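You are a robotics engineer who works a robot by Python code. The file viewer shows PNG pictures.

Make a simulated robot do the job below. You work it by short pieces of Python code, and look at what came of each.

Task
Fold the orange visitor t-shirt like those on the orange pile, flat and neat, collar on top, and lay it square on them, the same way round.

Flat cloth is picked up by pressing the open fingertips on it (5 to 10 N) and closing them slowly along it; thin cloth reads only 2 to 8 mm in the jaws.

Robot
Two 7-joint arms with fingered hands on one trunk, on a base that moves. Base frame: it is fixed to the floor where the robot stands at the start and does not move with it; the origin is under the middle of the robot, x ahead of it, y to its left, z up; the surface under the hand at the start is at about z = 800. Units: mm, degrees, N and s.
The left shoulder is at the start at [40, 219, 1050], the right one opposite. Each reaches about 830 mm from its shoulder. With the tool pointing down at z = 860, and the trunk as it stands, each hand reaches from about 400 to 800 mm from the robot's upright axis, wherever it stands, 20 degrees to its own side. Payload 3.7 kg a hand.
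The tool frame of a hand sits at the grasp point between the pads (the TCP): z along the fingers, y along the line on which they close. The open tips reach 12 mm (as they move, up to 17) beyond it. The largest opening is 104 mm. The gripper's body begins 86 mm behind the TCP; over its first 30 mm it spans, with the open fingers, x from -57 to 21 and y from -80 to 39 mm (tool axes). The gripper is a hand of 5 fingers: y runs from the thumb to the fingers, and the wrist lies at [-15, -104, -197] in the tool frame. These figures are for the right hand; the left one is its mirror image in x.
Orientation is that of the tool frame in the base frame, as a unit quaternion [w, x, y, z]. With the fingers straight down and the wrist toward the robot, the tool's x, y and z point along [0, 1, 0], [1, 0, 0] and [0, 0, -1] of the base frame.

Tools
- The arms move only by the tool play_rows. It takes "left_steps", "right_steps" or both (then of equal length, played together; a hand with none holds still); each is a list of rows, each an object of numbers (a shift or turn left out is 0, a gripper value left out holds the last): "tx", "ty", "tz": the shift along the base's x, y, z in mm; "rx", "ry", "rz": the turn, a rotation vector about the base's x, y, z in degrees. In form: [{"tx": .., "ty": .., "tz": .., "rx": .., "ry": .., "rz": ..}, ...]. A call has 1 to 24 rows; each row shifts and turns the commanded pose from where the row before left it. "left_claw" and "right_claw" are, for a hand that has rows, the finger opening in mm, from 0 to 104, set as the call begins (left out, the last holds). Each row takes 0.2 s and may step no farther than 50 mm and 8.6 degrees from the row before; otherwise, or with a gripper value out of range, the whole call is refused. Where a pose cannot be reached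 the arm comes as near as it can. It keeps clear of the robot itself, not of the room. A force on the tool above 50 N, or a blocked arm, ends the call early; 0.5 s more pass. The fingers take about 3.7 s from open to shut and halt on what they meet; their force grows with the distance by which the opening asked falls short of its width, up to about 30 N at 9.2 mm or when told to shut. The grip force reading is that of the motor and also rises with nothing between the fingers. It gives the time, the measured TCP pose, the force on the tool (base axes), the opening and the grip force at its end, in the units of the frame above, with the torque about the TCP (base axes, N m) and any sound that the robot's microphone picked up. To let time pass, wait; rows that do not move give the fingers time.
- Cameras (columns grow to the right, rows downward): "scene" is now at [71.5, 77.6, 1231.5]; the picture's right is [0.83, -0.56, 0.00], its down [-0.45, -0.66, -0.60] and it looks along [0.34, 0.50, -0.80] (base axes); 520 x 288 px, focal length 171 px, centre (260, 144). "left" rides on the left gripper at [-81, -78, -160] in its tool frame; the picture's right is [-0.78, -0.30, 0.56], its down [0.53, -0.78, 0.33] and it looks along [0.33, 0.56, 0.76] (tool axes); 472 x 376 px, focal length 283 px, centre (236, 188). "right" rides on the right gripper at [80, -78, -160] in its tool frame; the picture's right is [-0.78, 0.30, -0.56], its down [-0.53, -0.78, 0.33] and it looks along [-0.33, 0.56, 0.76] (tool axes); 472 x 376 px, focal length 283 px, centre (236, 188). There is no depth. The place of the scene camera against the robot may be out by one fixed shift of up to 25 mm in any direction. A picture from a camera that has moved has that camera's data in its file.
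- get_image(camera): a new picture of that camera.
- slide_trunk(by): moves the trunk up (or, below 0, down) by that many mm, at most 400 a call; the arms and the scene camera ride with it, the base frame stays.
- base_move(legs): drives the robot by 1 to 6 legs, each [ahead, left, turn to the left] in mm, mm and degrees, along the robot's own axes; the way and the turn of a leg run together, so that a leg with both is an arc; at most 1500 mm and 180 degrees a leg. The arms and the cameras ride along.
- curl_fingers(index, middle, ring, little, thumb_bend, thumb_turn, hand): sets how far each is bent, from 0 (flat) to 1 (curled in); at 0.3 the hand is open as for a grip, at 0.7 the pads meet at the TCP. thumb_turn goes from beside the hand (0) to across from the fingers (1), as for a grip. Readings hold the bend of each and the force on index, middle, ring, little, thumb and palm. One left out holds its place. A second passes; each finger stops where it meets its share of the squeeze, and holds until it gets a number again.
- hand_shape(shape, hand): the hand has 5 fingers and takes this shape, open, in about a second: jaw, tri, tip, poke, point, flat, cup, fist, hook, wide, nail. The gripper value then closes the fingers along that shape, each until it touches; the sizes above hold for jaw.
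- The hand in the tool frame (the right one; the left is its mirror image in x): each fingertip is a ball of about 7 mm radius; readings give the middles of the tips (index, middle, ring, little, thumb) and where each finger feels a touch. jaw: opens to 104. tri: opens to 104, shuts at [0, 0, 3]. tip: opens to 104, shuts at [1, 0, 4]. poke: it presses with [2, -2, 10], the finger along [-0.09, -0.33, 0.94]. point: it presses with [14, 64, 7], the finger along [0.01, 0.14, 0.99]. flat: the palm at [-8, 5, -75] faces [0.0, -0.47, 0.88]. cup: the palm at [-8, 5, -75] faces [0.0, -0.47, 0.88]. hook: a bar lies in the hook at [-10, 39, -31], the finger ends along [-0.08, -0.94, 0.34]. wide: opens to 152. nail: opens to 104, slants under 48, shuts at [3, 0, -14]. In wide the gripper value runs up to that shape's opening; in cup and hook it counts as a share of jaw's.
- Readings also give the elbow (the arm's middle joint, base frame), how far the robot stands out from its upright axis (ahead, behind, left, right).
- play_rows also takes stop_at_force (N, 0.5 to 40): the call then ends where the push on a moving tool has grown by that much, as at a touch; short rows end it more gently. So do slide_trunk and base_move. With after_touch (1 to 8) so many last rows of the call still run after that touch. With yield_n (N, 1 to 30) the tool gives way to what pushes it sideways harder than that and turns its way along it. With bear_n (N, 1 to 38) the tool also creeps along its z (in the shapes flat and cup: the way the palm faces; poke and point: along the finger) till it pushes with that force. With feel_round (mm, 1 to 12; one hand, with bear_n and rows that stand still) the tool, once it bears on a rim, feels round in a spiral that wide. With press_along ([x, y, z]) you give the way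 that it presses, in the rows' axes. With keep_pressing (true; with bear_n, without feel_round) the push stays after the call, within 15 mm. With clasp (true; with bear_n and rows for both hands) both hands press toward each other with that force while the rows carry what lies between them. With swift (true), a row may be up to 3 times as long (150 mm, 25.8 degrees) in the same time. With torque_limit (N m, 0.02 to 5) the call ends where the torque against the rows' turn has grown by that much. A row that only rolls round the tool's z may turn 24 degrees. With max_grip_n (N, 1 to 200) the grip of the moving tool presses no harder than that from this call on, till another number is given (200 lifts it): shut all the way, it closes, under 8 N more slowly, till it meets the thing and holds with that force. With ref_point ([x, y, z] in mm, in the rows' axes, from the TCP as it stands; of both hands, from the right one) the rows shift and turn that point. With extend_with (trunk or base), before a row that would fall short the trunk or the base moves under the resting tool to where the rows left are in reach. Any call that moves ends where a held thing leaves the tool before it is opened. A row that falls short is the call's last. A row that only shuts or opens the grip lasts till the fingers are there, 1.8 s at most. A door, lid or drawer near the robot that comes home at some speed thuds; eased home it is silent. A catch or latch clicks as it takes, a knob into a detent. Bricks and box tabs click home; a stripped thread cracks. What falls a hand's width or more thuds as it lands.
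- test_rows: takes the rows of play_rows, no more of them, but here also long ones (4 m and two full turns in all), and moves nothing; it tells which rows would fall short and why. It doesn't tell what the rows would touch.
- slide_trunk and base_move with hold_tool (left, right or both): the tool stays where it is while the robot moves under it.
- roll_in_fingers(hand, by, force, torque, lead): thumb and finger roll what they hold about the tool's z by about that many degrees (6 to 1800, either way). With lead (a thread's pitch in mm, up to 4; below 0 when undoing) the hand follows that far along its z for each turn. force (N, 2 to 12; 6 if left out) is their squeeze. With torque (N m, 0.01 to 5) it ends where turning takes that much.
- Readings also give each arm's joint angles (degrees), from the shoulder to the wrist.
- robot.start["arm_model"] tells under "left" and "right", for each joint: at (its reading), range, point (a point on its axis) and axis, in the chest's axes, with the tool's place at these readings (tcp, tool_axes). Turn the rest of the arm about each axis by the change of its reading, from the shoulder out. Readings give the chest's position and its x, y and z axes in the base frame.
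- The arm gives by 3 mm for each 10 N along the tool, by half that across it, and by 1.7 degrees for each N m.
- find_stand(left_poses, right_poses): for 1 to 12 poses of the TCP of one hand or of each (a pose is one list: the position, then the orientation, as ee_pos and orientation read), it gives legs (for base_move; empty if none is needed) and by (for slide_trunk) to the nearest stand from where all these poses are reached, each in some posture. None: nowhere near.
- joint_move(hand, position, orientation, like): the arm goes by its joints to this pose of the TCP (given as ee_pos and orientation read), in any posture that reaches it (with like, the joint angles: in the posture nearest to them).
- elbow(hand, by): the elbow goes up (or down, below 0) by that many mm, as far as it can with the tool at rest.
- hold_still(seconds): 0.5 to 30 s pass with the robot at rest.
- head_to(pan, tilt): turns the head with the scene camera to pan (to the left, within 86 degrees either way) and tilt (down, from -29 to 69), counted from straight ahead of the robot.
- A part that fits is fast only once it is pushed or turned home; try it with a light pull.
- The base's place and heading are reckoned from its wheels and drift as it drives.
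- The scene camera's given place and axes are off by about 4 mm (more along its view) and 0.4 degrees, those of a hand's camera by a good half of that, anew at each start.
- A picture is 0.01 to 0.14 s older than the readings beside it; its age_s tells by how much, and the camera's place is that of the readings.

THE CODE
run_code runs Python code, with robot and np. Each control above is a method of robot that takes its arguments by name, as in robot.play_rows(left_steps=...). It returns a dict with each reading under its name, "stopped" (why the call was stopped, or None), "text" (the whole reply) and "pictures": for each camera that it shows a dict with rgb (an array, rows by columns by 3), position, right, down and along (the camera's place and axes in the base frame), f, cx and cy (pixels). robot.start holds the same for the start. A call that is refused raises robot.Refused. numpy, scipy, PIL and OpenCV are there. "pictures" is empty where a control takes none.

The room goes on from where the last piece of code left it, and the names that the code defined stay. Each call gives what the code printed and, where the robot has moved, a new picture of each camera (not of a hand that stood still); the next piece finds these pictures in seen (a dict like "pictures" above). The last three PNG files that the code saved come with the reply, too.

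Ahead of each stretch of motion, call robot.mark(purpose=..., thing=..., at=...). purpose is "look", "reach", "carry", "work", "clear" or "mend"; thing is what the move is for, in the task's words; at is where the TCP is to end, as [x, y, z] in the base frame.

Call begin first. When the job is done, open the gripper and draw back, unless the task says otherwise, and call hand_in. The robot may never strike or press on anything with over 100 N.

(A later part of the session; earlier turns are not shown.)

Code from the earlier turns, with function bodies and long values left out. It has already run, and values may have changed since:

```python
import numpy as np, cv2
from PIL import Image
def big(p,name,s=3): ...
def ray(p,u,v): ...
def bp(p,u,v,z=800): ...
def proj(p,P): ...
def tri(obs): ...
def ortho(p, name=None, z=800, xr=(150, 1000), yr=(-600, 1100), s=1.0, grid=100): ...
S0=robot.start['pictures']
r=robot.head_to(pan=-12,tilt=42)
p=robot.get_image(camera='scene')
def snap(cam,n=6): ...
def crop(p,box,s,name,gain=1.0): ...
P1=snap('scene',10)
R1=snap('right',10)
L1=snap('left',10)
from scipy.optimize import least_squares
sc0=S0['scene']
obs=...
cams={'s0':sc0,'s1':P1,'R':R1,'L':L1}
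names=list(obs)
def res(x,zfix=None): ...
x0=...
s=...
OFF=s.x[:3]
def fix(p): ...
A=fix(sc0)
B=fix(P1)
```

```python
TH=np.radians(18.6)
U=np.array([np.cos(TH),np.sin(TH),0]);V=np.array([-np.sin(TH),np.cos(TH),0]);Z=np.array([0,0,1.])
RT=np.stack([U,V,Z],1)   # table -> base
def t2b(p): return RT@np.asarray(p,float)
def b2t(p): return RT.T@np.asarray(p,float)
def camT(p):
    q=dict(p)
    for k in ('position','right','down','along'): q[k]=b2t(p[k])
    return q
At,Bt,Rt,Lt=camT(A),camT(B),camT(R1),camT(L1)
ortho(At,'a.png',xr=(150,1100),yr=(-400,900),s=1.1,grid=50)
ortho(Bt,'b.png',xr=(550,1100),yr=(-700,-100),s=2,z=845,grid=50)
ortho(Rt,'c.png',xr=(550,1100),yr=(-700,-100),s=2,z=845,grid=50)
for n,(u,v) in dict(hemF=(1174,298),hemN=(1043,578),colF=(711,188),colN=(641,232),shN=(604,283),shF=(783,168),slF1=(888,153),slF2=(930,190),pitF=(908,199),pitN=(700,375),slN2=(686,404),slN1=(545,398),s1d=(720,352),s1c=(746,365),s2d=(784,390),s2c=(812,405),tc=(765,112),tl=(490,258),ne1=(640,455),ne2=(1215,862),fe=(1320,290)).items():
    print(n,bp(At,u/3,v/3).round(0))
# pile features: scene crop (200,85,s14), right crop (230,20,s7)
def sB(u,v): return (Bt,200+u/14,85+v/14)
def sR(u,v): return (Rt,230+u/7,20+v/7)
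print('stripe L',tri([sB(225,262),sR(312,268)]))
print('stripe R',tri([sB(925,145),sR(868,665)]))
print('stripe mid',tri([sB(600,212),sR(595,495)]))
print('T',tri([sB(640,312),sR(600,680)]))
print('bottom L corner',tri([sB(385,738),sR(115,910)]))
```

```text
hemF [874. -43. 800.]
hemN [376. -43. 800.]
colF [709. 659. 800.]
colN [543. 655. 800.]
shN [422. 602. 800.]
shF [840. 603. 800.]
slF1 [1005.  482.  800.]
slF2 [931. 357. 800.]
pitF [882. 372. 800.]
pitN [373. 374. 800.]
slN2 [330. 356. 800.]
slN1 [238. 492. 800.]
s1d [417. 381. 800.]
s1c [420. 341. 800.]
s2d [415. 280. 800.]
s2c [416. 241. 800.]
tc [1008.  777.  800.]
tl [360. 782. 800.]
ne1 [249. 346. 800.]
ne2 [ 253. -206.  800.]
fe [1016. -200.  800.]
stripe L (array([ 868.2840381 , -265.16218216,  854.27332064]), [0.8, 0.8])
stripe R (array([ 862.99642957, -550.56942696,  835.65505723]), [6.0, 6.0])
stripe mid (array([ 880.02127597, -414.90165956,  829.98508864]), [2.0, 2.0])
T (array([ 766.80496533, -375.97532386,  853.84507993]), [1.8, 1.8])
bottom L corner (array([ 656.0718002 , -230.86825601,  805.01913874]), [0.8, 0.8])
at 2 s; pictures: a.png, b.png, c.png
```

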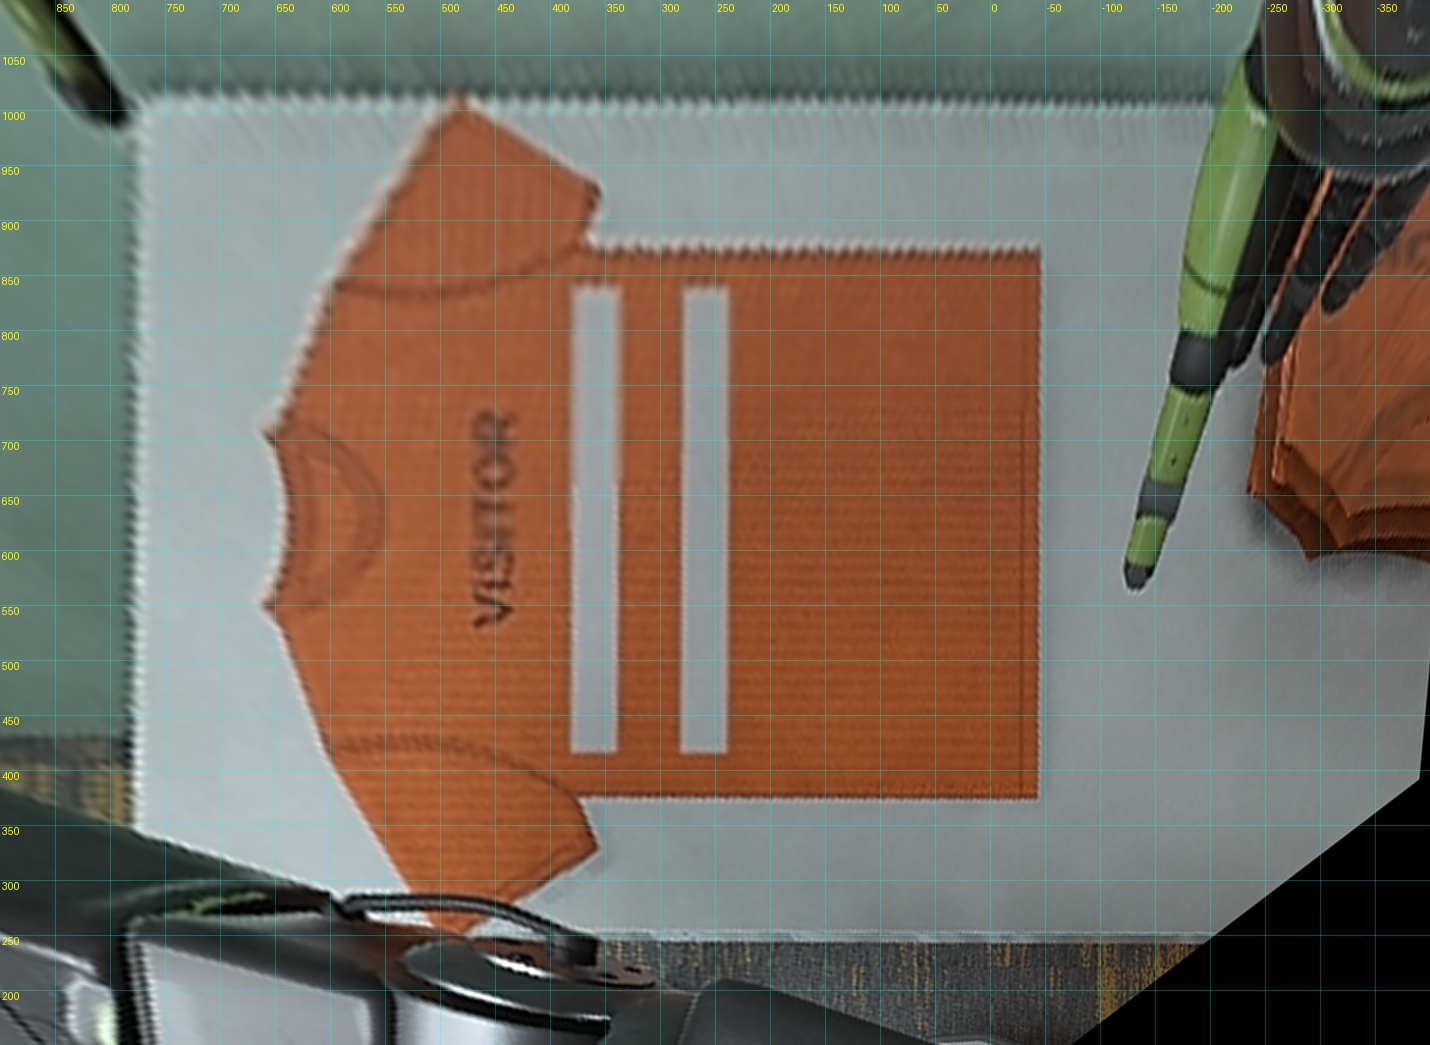

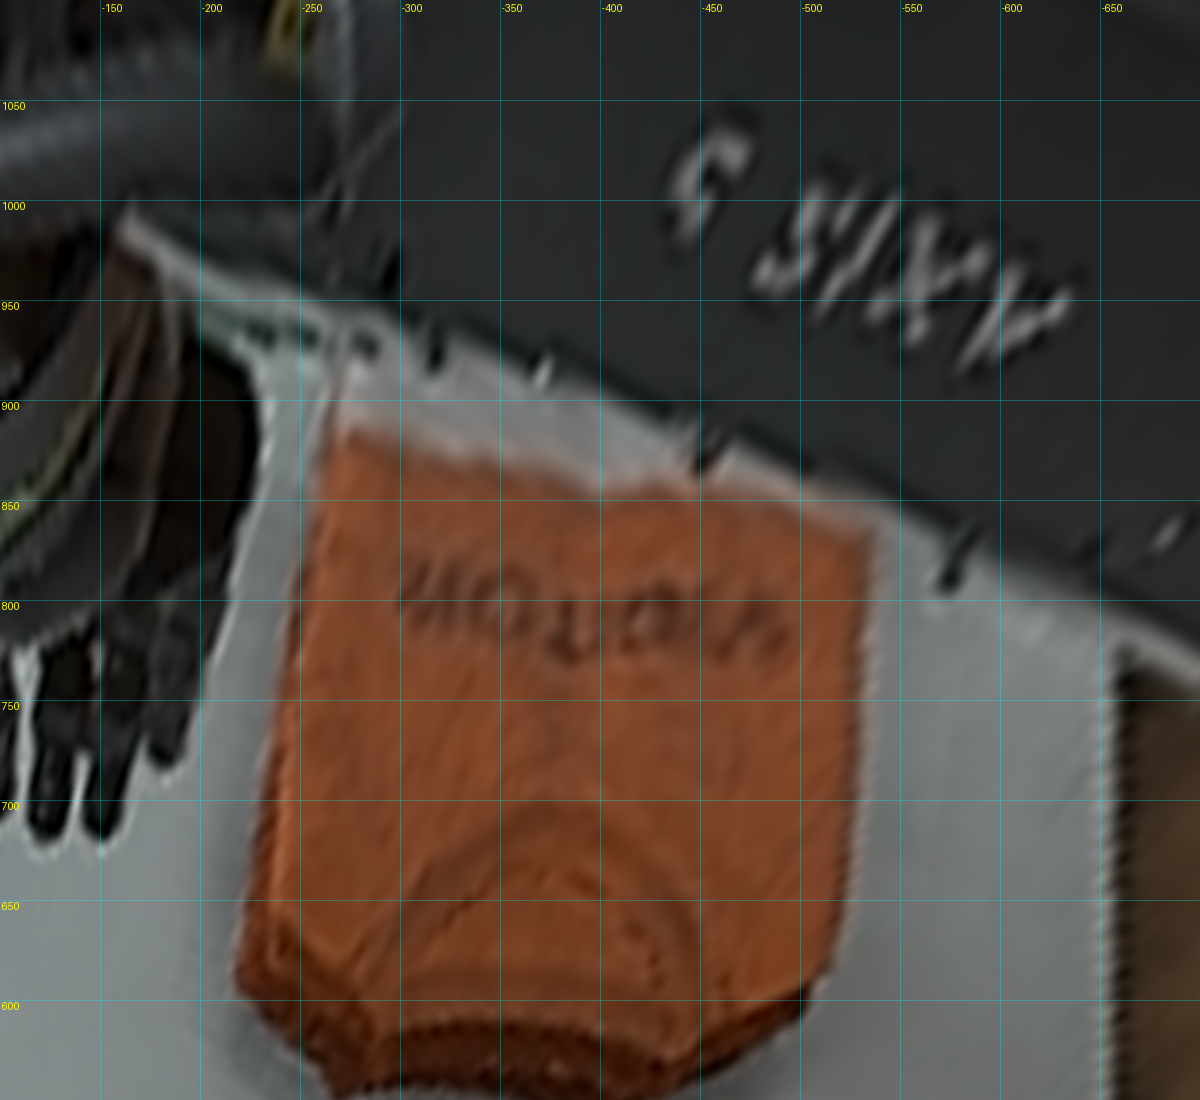

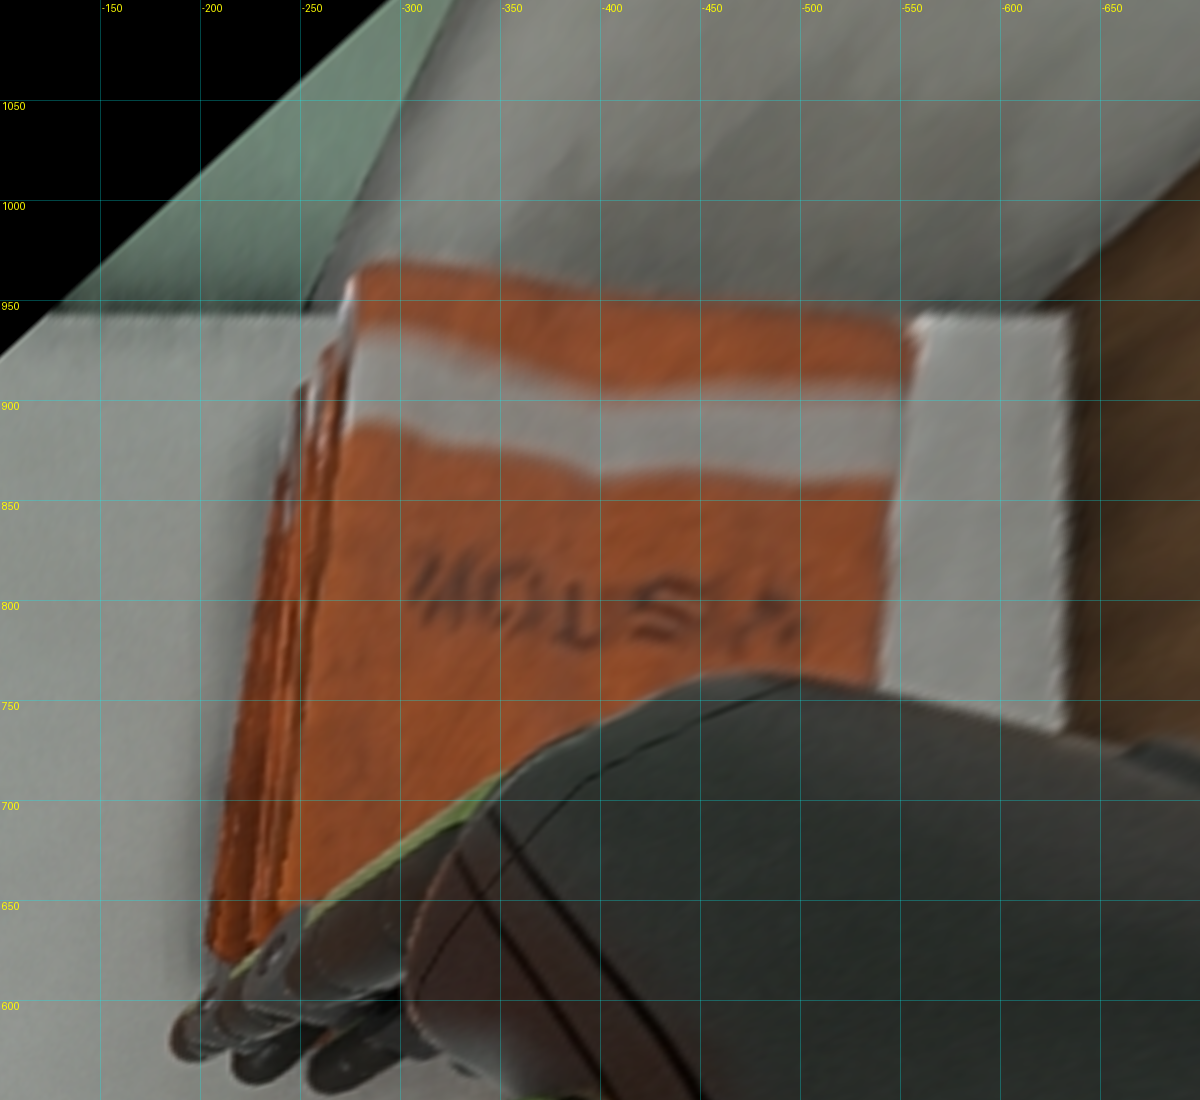

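```python
for n,(u,v,z) in dict(chair1=(205,395,450),chair2=(160,305,450),chair3=(300,350,450),tab2=(132,430,750),tab2b=(0,480,750),leg2=(300,560,0),bar=(355,640,0),bar2=(100,850,0),base1=(830,740,300),base2=(912,850,300)).items():
    print(n,bp(At,u/3,v/3,z).round(0))
for n,(u,v,z) in dict(leg=(943,675,0),wallfoot1=(925,630,0),wallfoot2=(1110,835,0),tr=(1125,445,800)).items():
    print(n,bp(Bt,u/3,v/3,z).round(0))
from scipy.spatial.transform import Rotation as Rot
R0=np.array([[0,1,0],[1,0,0],[0,0,-1.]]).T
def toolR(tilt=0,yaw=0,roll=0):
    # table frame: tilt>0 fingers point away from the wrist side, yaw about z
    return RT@Rot.from_euler('z',yaw,degrees=True).as_matrix()@Rot.from_euler('y',-tilt,degrees=True).as_matrix()@Rot.from_euler('x',roll,degrees=True).as_matrix()@R0
def quat(R):
    x,y,z,w=Rot.from_matrix(R).as_quat(); return [w,x,y,z]
def q2R(q): return Rot.from_quat([q[1],q[2],q[3],q[0]]).as_matrix()
def pose(p,tilt=0,yaw=0,roll=0): return [float(a) for a in list(t2b(p))+quat(toolR(tilt,yaw,roll))]
print(b2t(toolR(30)[:,2]))
for tilt in (0,20,35,50):
    r=robot.find_stand(left_poses=[pose([935,-285,865],tilt,-6)],right_poses=[pose([910,-525,865],tilt,-6)])
    print(tilt,r['text'])
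```

```text
chair1 [ -70. 1408.  450.]
chair2 [ -26. 1822.  450.]
chair3 [ 109. 1393.  450.]
tab2 [-85. 900. 750.]
tab2b [-200.  933.  750.]
leg2 [-231. 1343.    0.]
bar [-242. 1032.    0.]
bar2 [-721. 1033.    0.]
base1 [223.  38. 300.]
base2 [ 181. -132.  300.]
leg [ 364. -678.    0.]
wallfoot1 [ 472. -719.    0.]
wallfoot2 [ -33. -742.    0.]
tr [ 303. -713.  800.]
[ 5.00000000e-01 -1.32399697e-17 -8.66025404e-01]
0 legs: [[375.0, -150.0, 0.0], [0.0, 0.0, 15.0]]
by: 100.0
20 legs: [[375.0, -150.0, 0.0], [0.0, 0.0, 15.0]]
by: 100.0
35 legs: [[375.0, -150.0, 0.0], [0.0, 0.0, 15.0]]
by: 100.0
50 legs: [[375.0, -150.0, 0.0], [0.0, 0.0, 15.0]]
by: 100.0
at 2 s; pictures: scene
```

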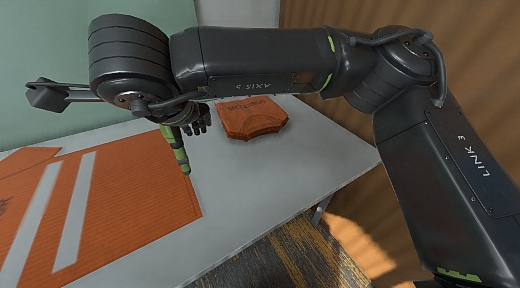

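```python
AM=robot.start['arm_model']
def fk(side,q,allpts=False):
    m=AM[side]; R=np.eye(3); t=np.zeros(3); pts=[]
    for i in range(7):
        a=np.array(m['axis'][i]); a/=np.linalg.norm(a); p=np.array(m['point'][i])
        pts.append(R@p+t)
        Ri=Rot.from_rotvec(a*np.radians(q[i]-m['at'][i])).as_matrix()
        t=R@(p-Ri@p)+t; R=R@Ri
    P=R@np.array(m['tcp'])+t; Rt_=R@np.array(m['tool_axes']).T
    return (P,Rt_,pts) if allpts else (P,Rt_)
def ik(side,P,R,q0,w=0.002):
    m=AM[side]; lo=np.array(m['range'])[:,0]+2; hi=np.array(m['range'])[:,1]-2
    q0=np.clip(q0,lo+.1,hi-.1)
    def f(q):
        p,r=fk(side,q); return np.r_[p-P,Rot.from_matrix(r@R.T).as_rotvec()*300,w*(q-q0)]
    s=least_squares(f,q0,bounds=(lo,hi)); return s.x,np.linalg.norm(s.fun[:6])
def ikT(side,p,tilt=0,yaw=0,stand=(0,0,0,1049),q0=None,roll=0):
    Rb=Rot.from_euler('z',stand[2],degrees=True).as_matrix()
    P=Rb.T@(np.array(p,float)-[stand[0],stand[1],stand[3]]); R=Rb.T@RT.T@toolR(tilt,yaw,roll)
    return ik(side,P,R,np.array(AM[side]['at']) if q0 is None else q0)
for side in ('left','right'):
    for tilt in (-30,0,20,35,50,65):
        out=[]
        for zc in (950,1049,1150):
            q=None; best=None
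            for x in range(560,900,10):
                q,e=ikT(side,[x,120 if side=='left' else -120,865],tilt,0,(0,0,0,zc),q)
                if e<1.5: best=x
            out.append(best)
        print(side,tilt,out)
```

```text
left -30 [None, None, 630]
left 0 [None, None, None]
left 20 [600, None, None]
left 35 [610, None, 810]
left 50 [None, None, 810]
left 65 [860, 830, 790]
right -30 [620, 630, 630]
right 0 [740, 750, 740]
right 20 [800, 810, 790]
right 35 [840, 830, 810]
right 50 [860, None, None]
right 65 [None, None, None]
at 2 s; pictures: none, as the robot has not moved
```

```python
ST=dict(robot.start)
def upd(r):
    for k,v in r.items():
        if k not in('pictures','text'): ST[k]=v
    return r
def show(r=None):
    if r is not None: upd(r); print('stopped:',r['stopped'], '| t',r.get('clock'))
    for s in('left','right'):
        R=RT.T@q2R(ST[s+'_orientation'])
        print(s,'T',b2t(ST[s+'_ee_pos']).round(1),'z',R[:,2].round(2),'y',R[:,1].round(2),'F',b2t(ST[s+'_force']).round(1),'w',ST[s+'_gripper_width'],'gf',ST[s+'_grip_force'],'ff',ST[s+'_finger forces'],'q',np.round(ST[s+'_joint angles']),'elb',b2t(ST[s+'_elbow']).round())
    x,y,h=ST['robot x, y, heading']; print('base',b2t([x,y,0])[:2].round(1),round(h-18.6,1),'chest z',ST['chest position'][2],'out',ST['stands out'])
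def leg_to(u,v,h):
    x,y,h0=ST['robot x, y, heading']; d=t2b([u,v,0])[:2]-[x,y]; th=np.radians(h+18.6-h0)
    a=np.radians(h0)+th/2; c,s=np.cos(a),np.sin(a); k=np.sinc(th/2/np.pi)
    return [float((c*d[0]+s*d[1])/k),float((-s*d[0]+c*d[1])/k),float(np.degrees(th))]
leg=leg_to(15,285,0); print(leg)
robot.mark(purpose="reach", thing="orange visitor t-shirt", at=[float(a) for a in t2b([484,-15,812])])
r=robot.base_move(legs=[leg]); show(r)
r=robot.slide_trunk(by=70); show(r)
r=robot.head_to(pan=0,tilt=56); upd(r)
def sceneT(n=4): return camT(fix(snap('scene',n)))
C=sceneT(); big(C,'a.png',3); ortho(C,'b.png',xr=(150,1100),yr=(-400,900),s=1.1,grid=50)
```

```text
[-32.363787189989345, 283.60621396119114, 18.700000000000003]
stopped: None | t 4.4
left T [ 382.9  734.6 1084. ] z [-0.01 -0.   -1.  ] y [ 1.    0.   -0.01] F [0.2 0.5 0. ] w 103.6 gf 0.0 ff [0.0, 0.1, 0.0, 0.1, 0.0, 0.0] q [ 16.  99.  23. 104.  99. -90.  17.] elb [  52.  814. 1111.]
right T [ 436.   350.7 1012. ] z [-0. -0. -1.] y [ 1.   -0.01 -0.  ] F [ 0.2 -0.1 -0.1] w 103.6 gf 0.1 ff [0.0, 0.0, 0.1, 0.1, 0.1, 0.0] q [ 114.    8.  -84.  101. -102.   97.  -88.] elb [ 342.   41. 1183.]
base [ 14.7 279.3] 0.4 chest z 1049.1 out [500.0, 400.0, 600.0, 290.0]
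stopped: None | t 5.8
left T [ 383.3  733.9 1153.9] z [-0.01 -0.   -1.  ] y [ 1.    0.   -0.01] F [0.2 0.  0. ] w 103.6 gf 0.2 ff [0.0, 0.0, 0.0, 0.0, 0.0, 0.0] q [ 16.  99.  24. 104.  99. -91.  17.] elb [  53.  814. 1180.]
right T [ 436.1  350.4 1080.9] z [-0. -0. -1.] y [ 1.   -0.01 -0.  ] F [0.  0.1 0.4] w 103.6 gf 0.1 ff [0.0, 0.0, 0.0, 0.0, 0.1, 0.0] q [ 114.    8.  -84.  101. -102.   97.  -87.] elb [ 342.   41. 1252.]
base [ 14.8 279.3] 0.4 chest z 1118.8 out [500.0, 370.0, 600.0, 290.0]
at 7 s; pictures: scene, right, left, a.png, b.png
```

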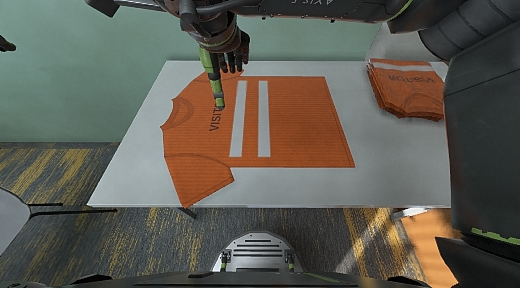

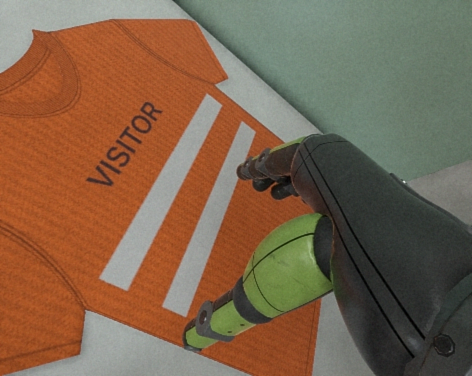

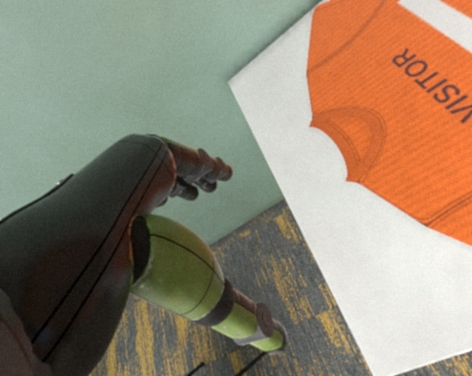

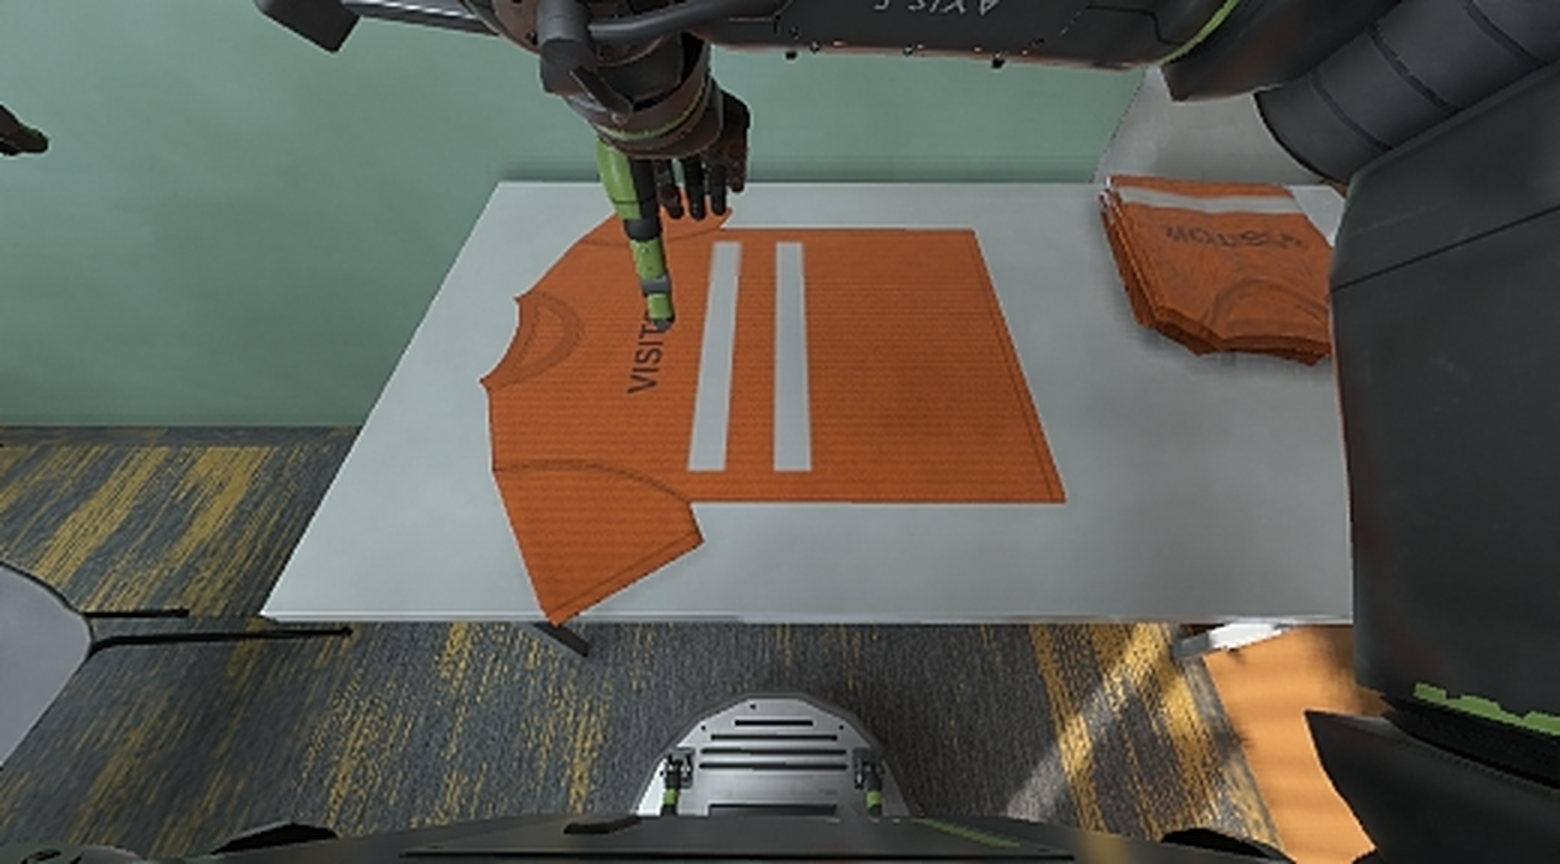

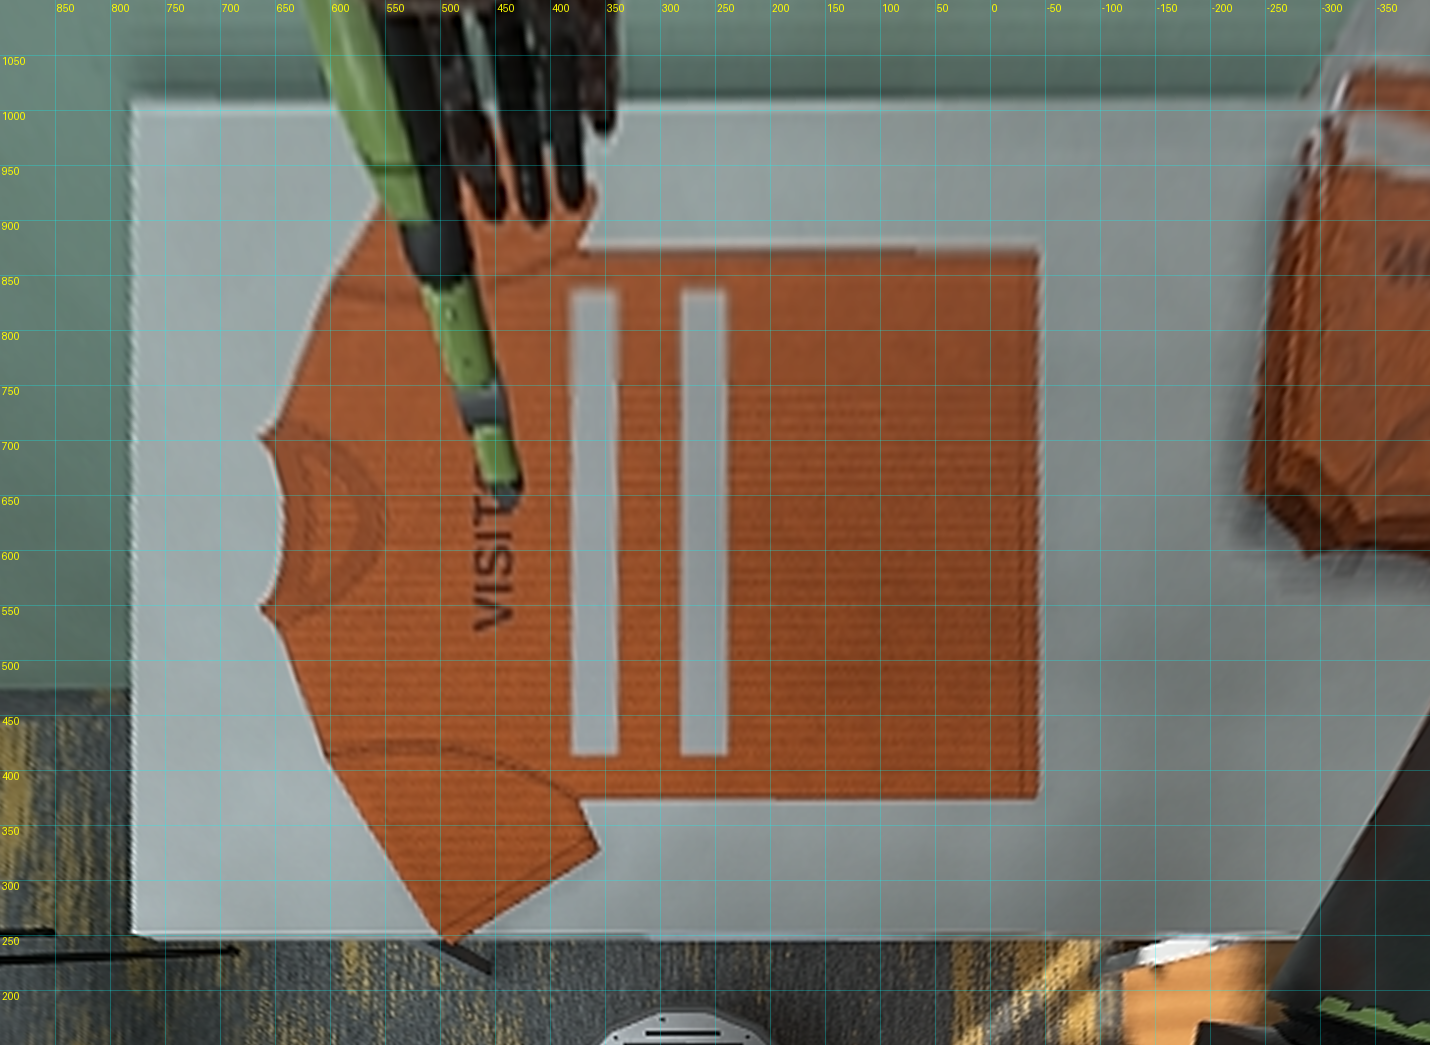

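```python
C=sceneT(10); R2=camT(snap('right',6)); L2=camT(snap('left',6))
print({a:b for a,b in C.items() if a!='rgb'})
crop(C,(360,50,450,130),14,'a.png',1.4)
ortho(C,'b.png',xr=(550,1100),yr=(-700,-100),s=2,z=848,grid=50)
ortho(R2,'c.png',xr=(150,1100),yr=(-400,900),s=1.1,grid=50)
```

```text
{'position': array([ 121.14189628,  275.26594055, 1313.34399018]), 'right': array([ 0.00236875, -0.99998641,  0.0023    ]), 'down': array([-0.82868736, -0.00314681, -0.5597    ]), 'along': array([ 5.59755452e-01, -5.68928463e-04, -8.28700000e-01]), 'f': 170.8, 'cx': 260.0, 'cy': 144.0, 'age_s': 0.031}
at 7 s; pictures: a.png, b.png, c.png
```

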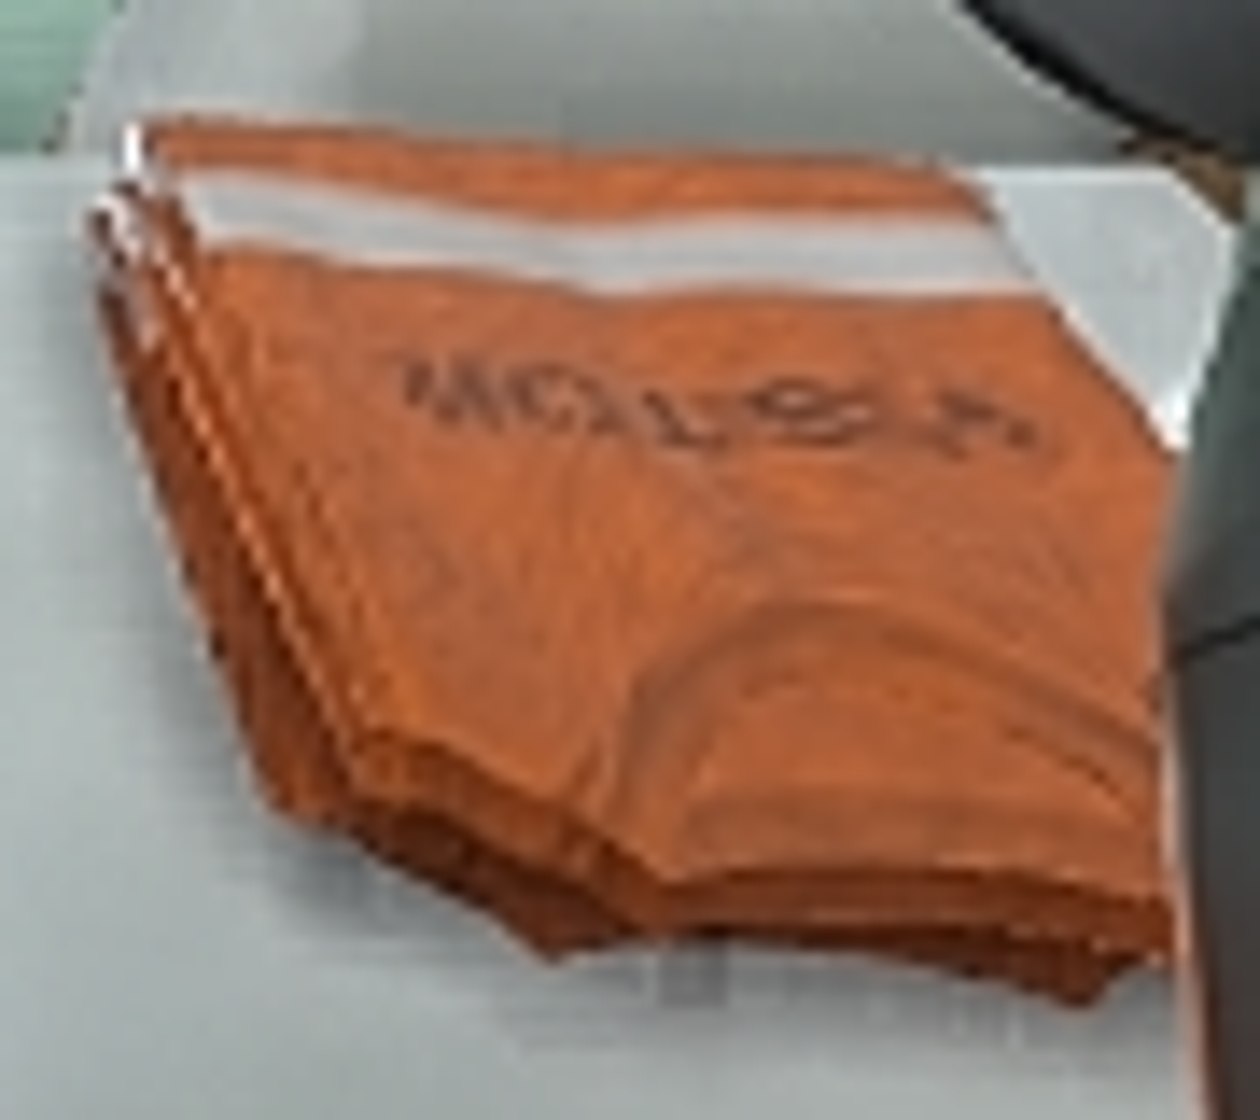

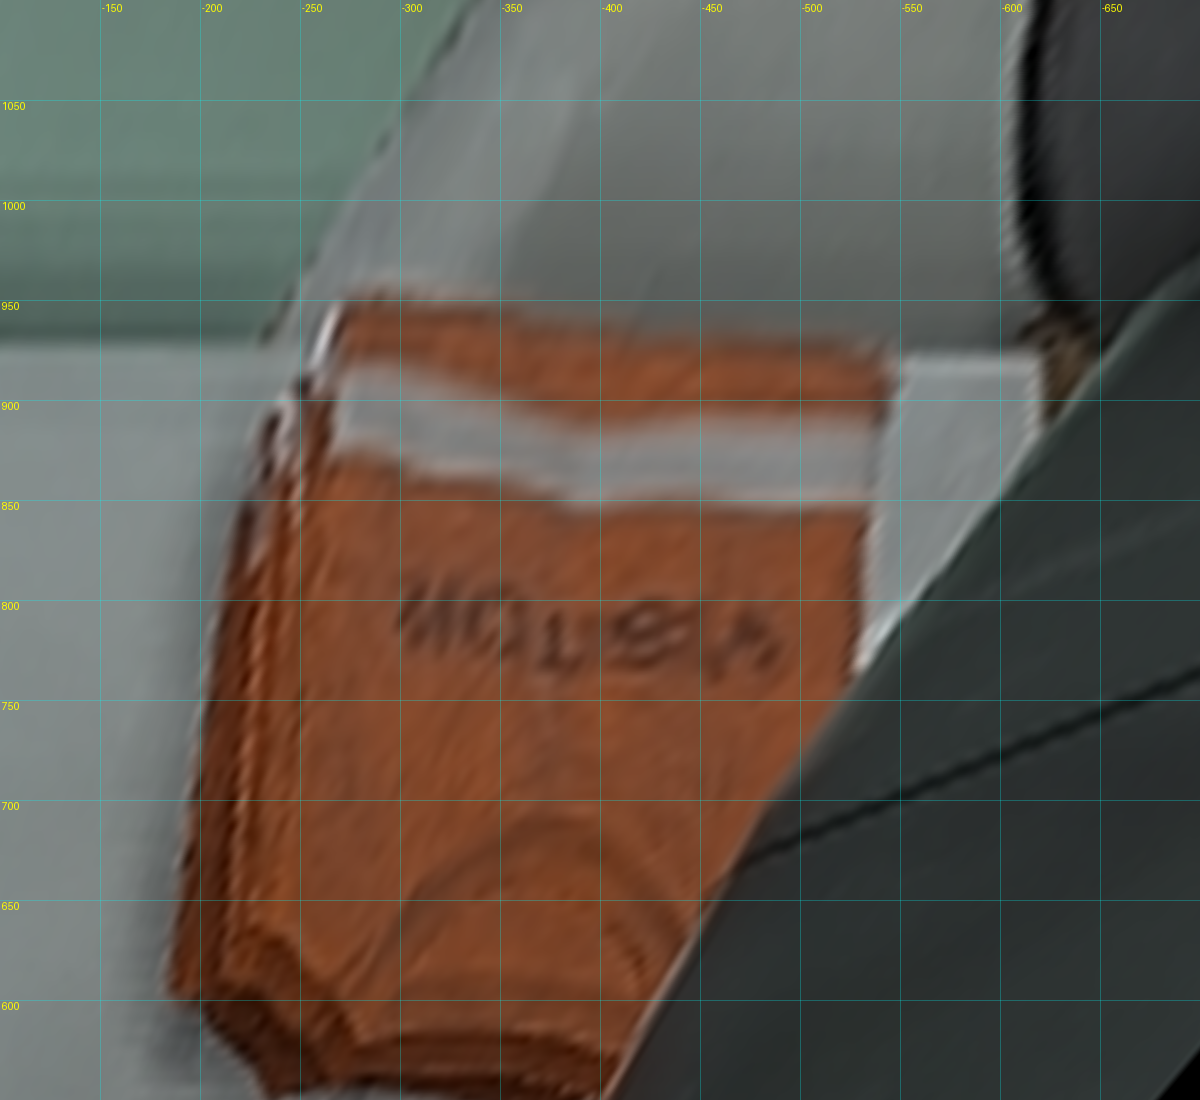

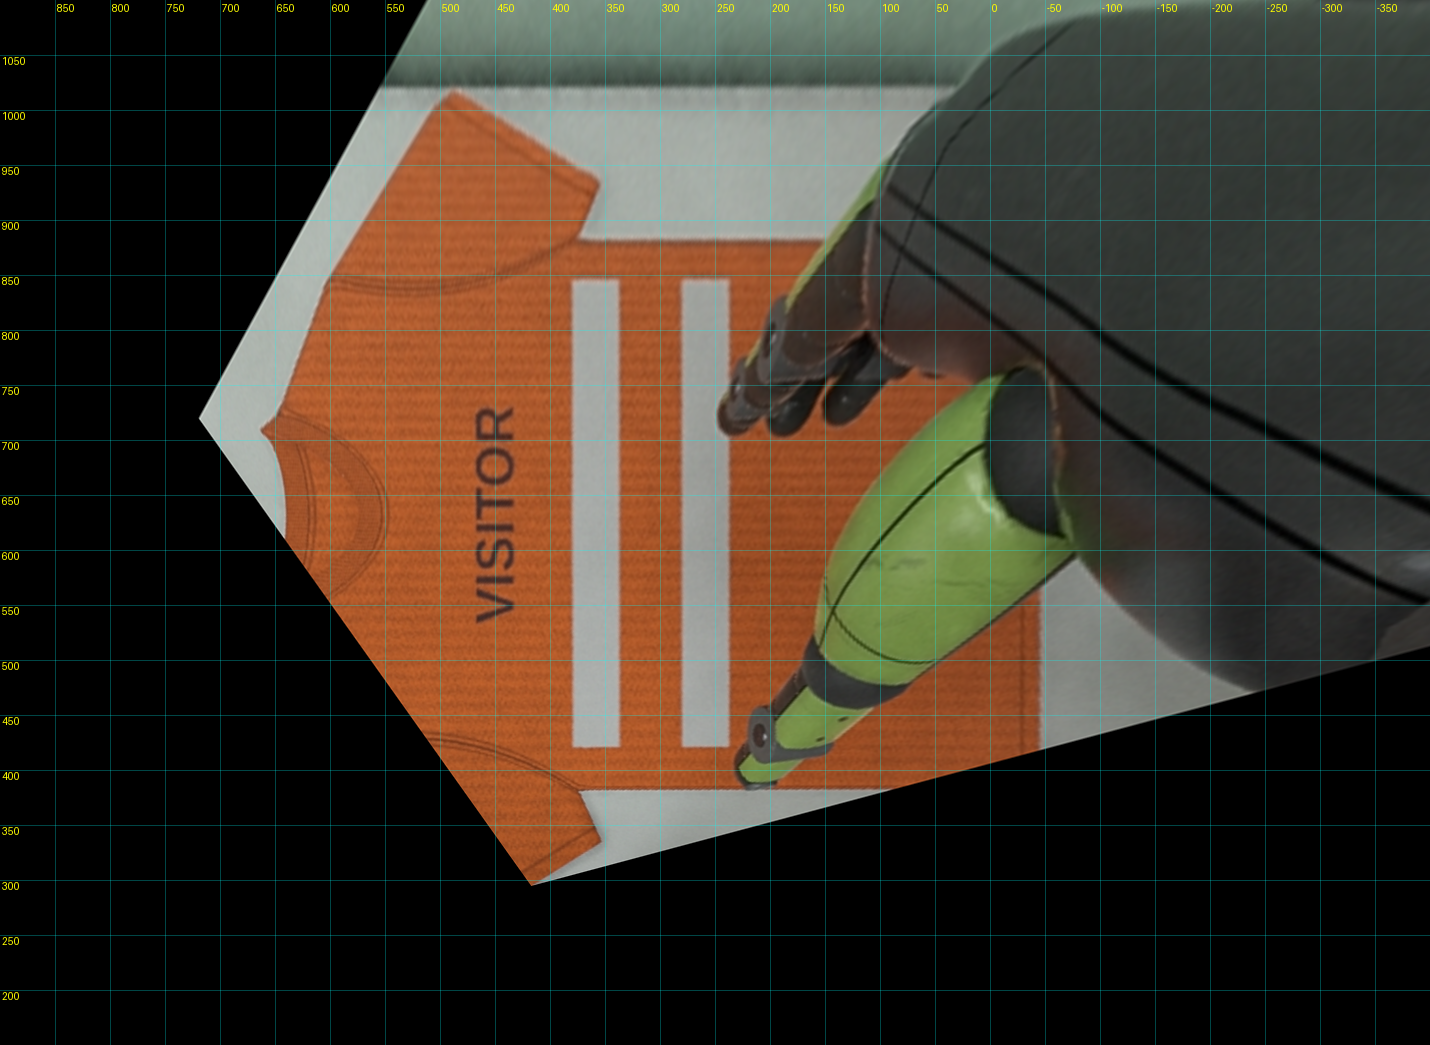

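```python
from scipy.spatial.transform import Slerp
from scipy.interpolate import PchipInterpolator
def cur(side): return b2t(ST[side+'_ee_pos']), q2R(ST[side+'_orientation'])
def plan(wp,step=40,astep=7,n=None,ease=True):
    """wp: {side:[(pos_T,R),...]} same count per side; returns rows per side"""
    sides=list(wp); P={};R={}
    for s in sides:
        p0,r0=cur(s); P[s]=np.array([p0]+[np.array(w[0],float) for w in wp[s]]); R[s]=Rot.from_matrix([r0]+[w[1] for w in wp[s]])
    m=len(P[sides[0]]); seg=np.full(m-1,1e-3)
    for s in sides:
        d=np.linalg.norm(np.diff(P[s],axis=0),axis=1)/step
        a=np.degrees((R[s][1:]*R[s][:-1].inv()).magnitude())/astep
        seg=np.maximum(seg,np.maximum(d,a))
    T=np.r_[0,np.cumsum(seg)]
    N=n or max(1,int(np.ceil(T[-1]+(1 if ease and T[-1]>1.5 else 0))))
    while True:
        w=np.ones(N)
        if ease and N>=3: w[0]=w[-1]=0.5
        t=np.clip(np.r_[0,np.cumsum(w)]/w.sum()*T[-1],0,T[-1]); out={}; ok=True
        for s in sides:
            pp=PchipInterpolator(T,P[s])(t) if m>2 else P[s][0]+np.outer(t/T[-1],P[s][1]-P[s][0])
            rr=Slerp(T,R[s])(t); rows=[]
            for i in range(N):
                d=t2b(pp[i+1]-pp[i]); rv=np.degrees((rr[i+1]*rr[i].inv()).as_rotvec())
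                if np.linalg.norm(d)>49.5 or np.linalg.norm(rv)>8.5: ok=False
                rows.append(dict(zip(('tx','ty','tz','rx','ry','rz'),[round(float(x),3) for x in list(d)+list(rv)])))
            out[s+'_steps']=rows
        if ok: return out
        N+=1
def go(wp,step=40,astep=7,n=None,ease=True,test=False,**kw):
    rows=plan(wp,step,astep,n,ease); N=len(next(iter(rows.values())))
    if test:
        print(N,'rows:',robot.test_rows(**rows)['text']); return
    for i in range(0,N,24):
        r=robot.play_rows(**{k:v[i:i+24] for k,v in rows.items()},**kw); upd(r)
        if r['stopped']: break
    show(r); 
    for l in r['text'].split('\n'):
        if ':' not in l or l.split(':')[0] not in r: print('>>',l)
    return r
def mk(purpose,thing,p): robot.mark(purpose=purpose,thing=thing,at=[float(a) for a in t2b(p)])
D=toolR()
wp={'left':[([485,585,850],D)],'right':[([485,-15,850],D)]}
go(wp,test=True)
```

```text
12 rows: every row is in reach
left fingertips at the last pose, as now bent (base frame): [[329.0, 720.0, 848.0], [325.0, 737.0, 847.0], [320.0, 753.0, 851.0], [313.0, 766.0, 870.0], [217.0, 689.0, 849.0]]
right fingertips at the last pose, as now bent (base frame): [[517.0, 164.0, 848.0], [524.0, 148.0, 847.0], [529.0, 132.0, 851.0], [532.0, 117.0, 870.0], [408.0, 121.0, 849.0]]
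at 7 s; pictures: scene
```

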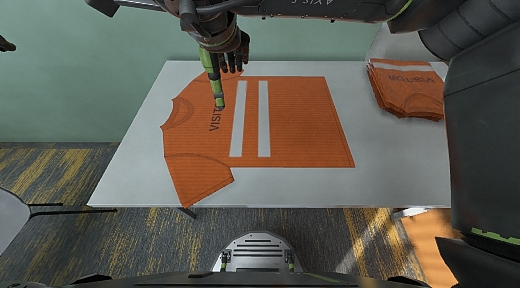

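```python
mk("reach","orange visitor t-shirt, near fold line",[485,-15,815])
wp={'left':[([485,585,840],D)],'right':[([485,-13,840],D)]}
r=go(wp,left_claw=68,right_claw=68)
print(ST['left_fingertips'],ST['right_fingertips'])
R3=camT(snap('right',3)); L3=camT(snap('left',3)); C=sceneT()
ortho(R3,'a.png',xr=(350,750),yr=(-150,250),s=2,grid=50)
ortho(L3,'b.png',xr=(350,750),yr=(350,750),s=2,grid=50)
big(C,'c.png',3)
```

```text
stopped: None | t 10.5
left T [483.4 583.2 841.4] z [ 0.  0. -1.] y [1.   0.01 0.  ] F [0.  0.1 0.1] w 66.0 gf 0.1 ff [0.0, 0.0, 0.1, 0.1, 0.0, 0.0] q [-55. 122.  28. 118.  46. -39.  82.] elb [ 205.  767. 1206.]
right T [483.5 -14.3 841.1] z [ 0. -0. -1.] y [ 1. -0.  0.] F [0.  0.  0.1] w 66.7 gf 0.1 ff [0.1, 0.0, 0.0, 0.0, 0.0, 0.1] q [  88.   71. -104.  119. -132.   55. -116.] elb [ 177. -230. 1111.]
base [ 14.7 279.3] 0.4 chest z 1119.0 out [540.0, 370.0, 560.0, 580.0]
[[-5.5, 40.8, 3.7], [10.9, 40.6, 3.9], [27.2, 41.6, -0.6], [41.8, 42.8, -12.8], [0.2, -40.8, 3.1]] [[6.1, 41.6, 3.8], [-11.3, 40.8, 3.6], [-27.2, 41.2, -0.2], [-41.7, 40.9, -11.5], [0.1, -41.3, 2.5]]
at 11 s; pictures: scene, right, left, a.png, b.png, c.png
```

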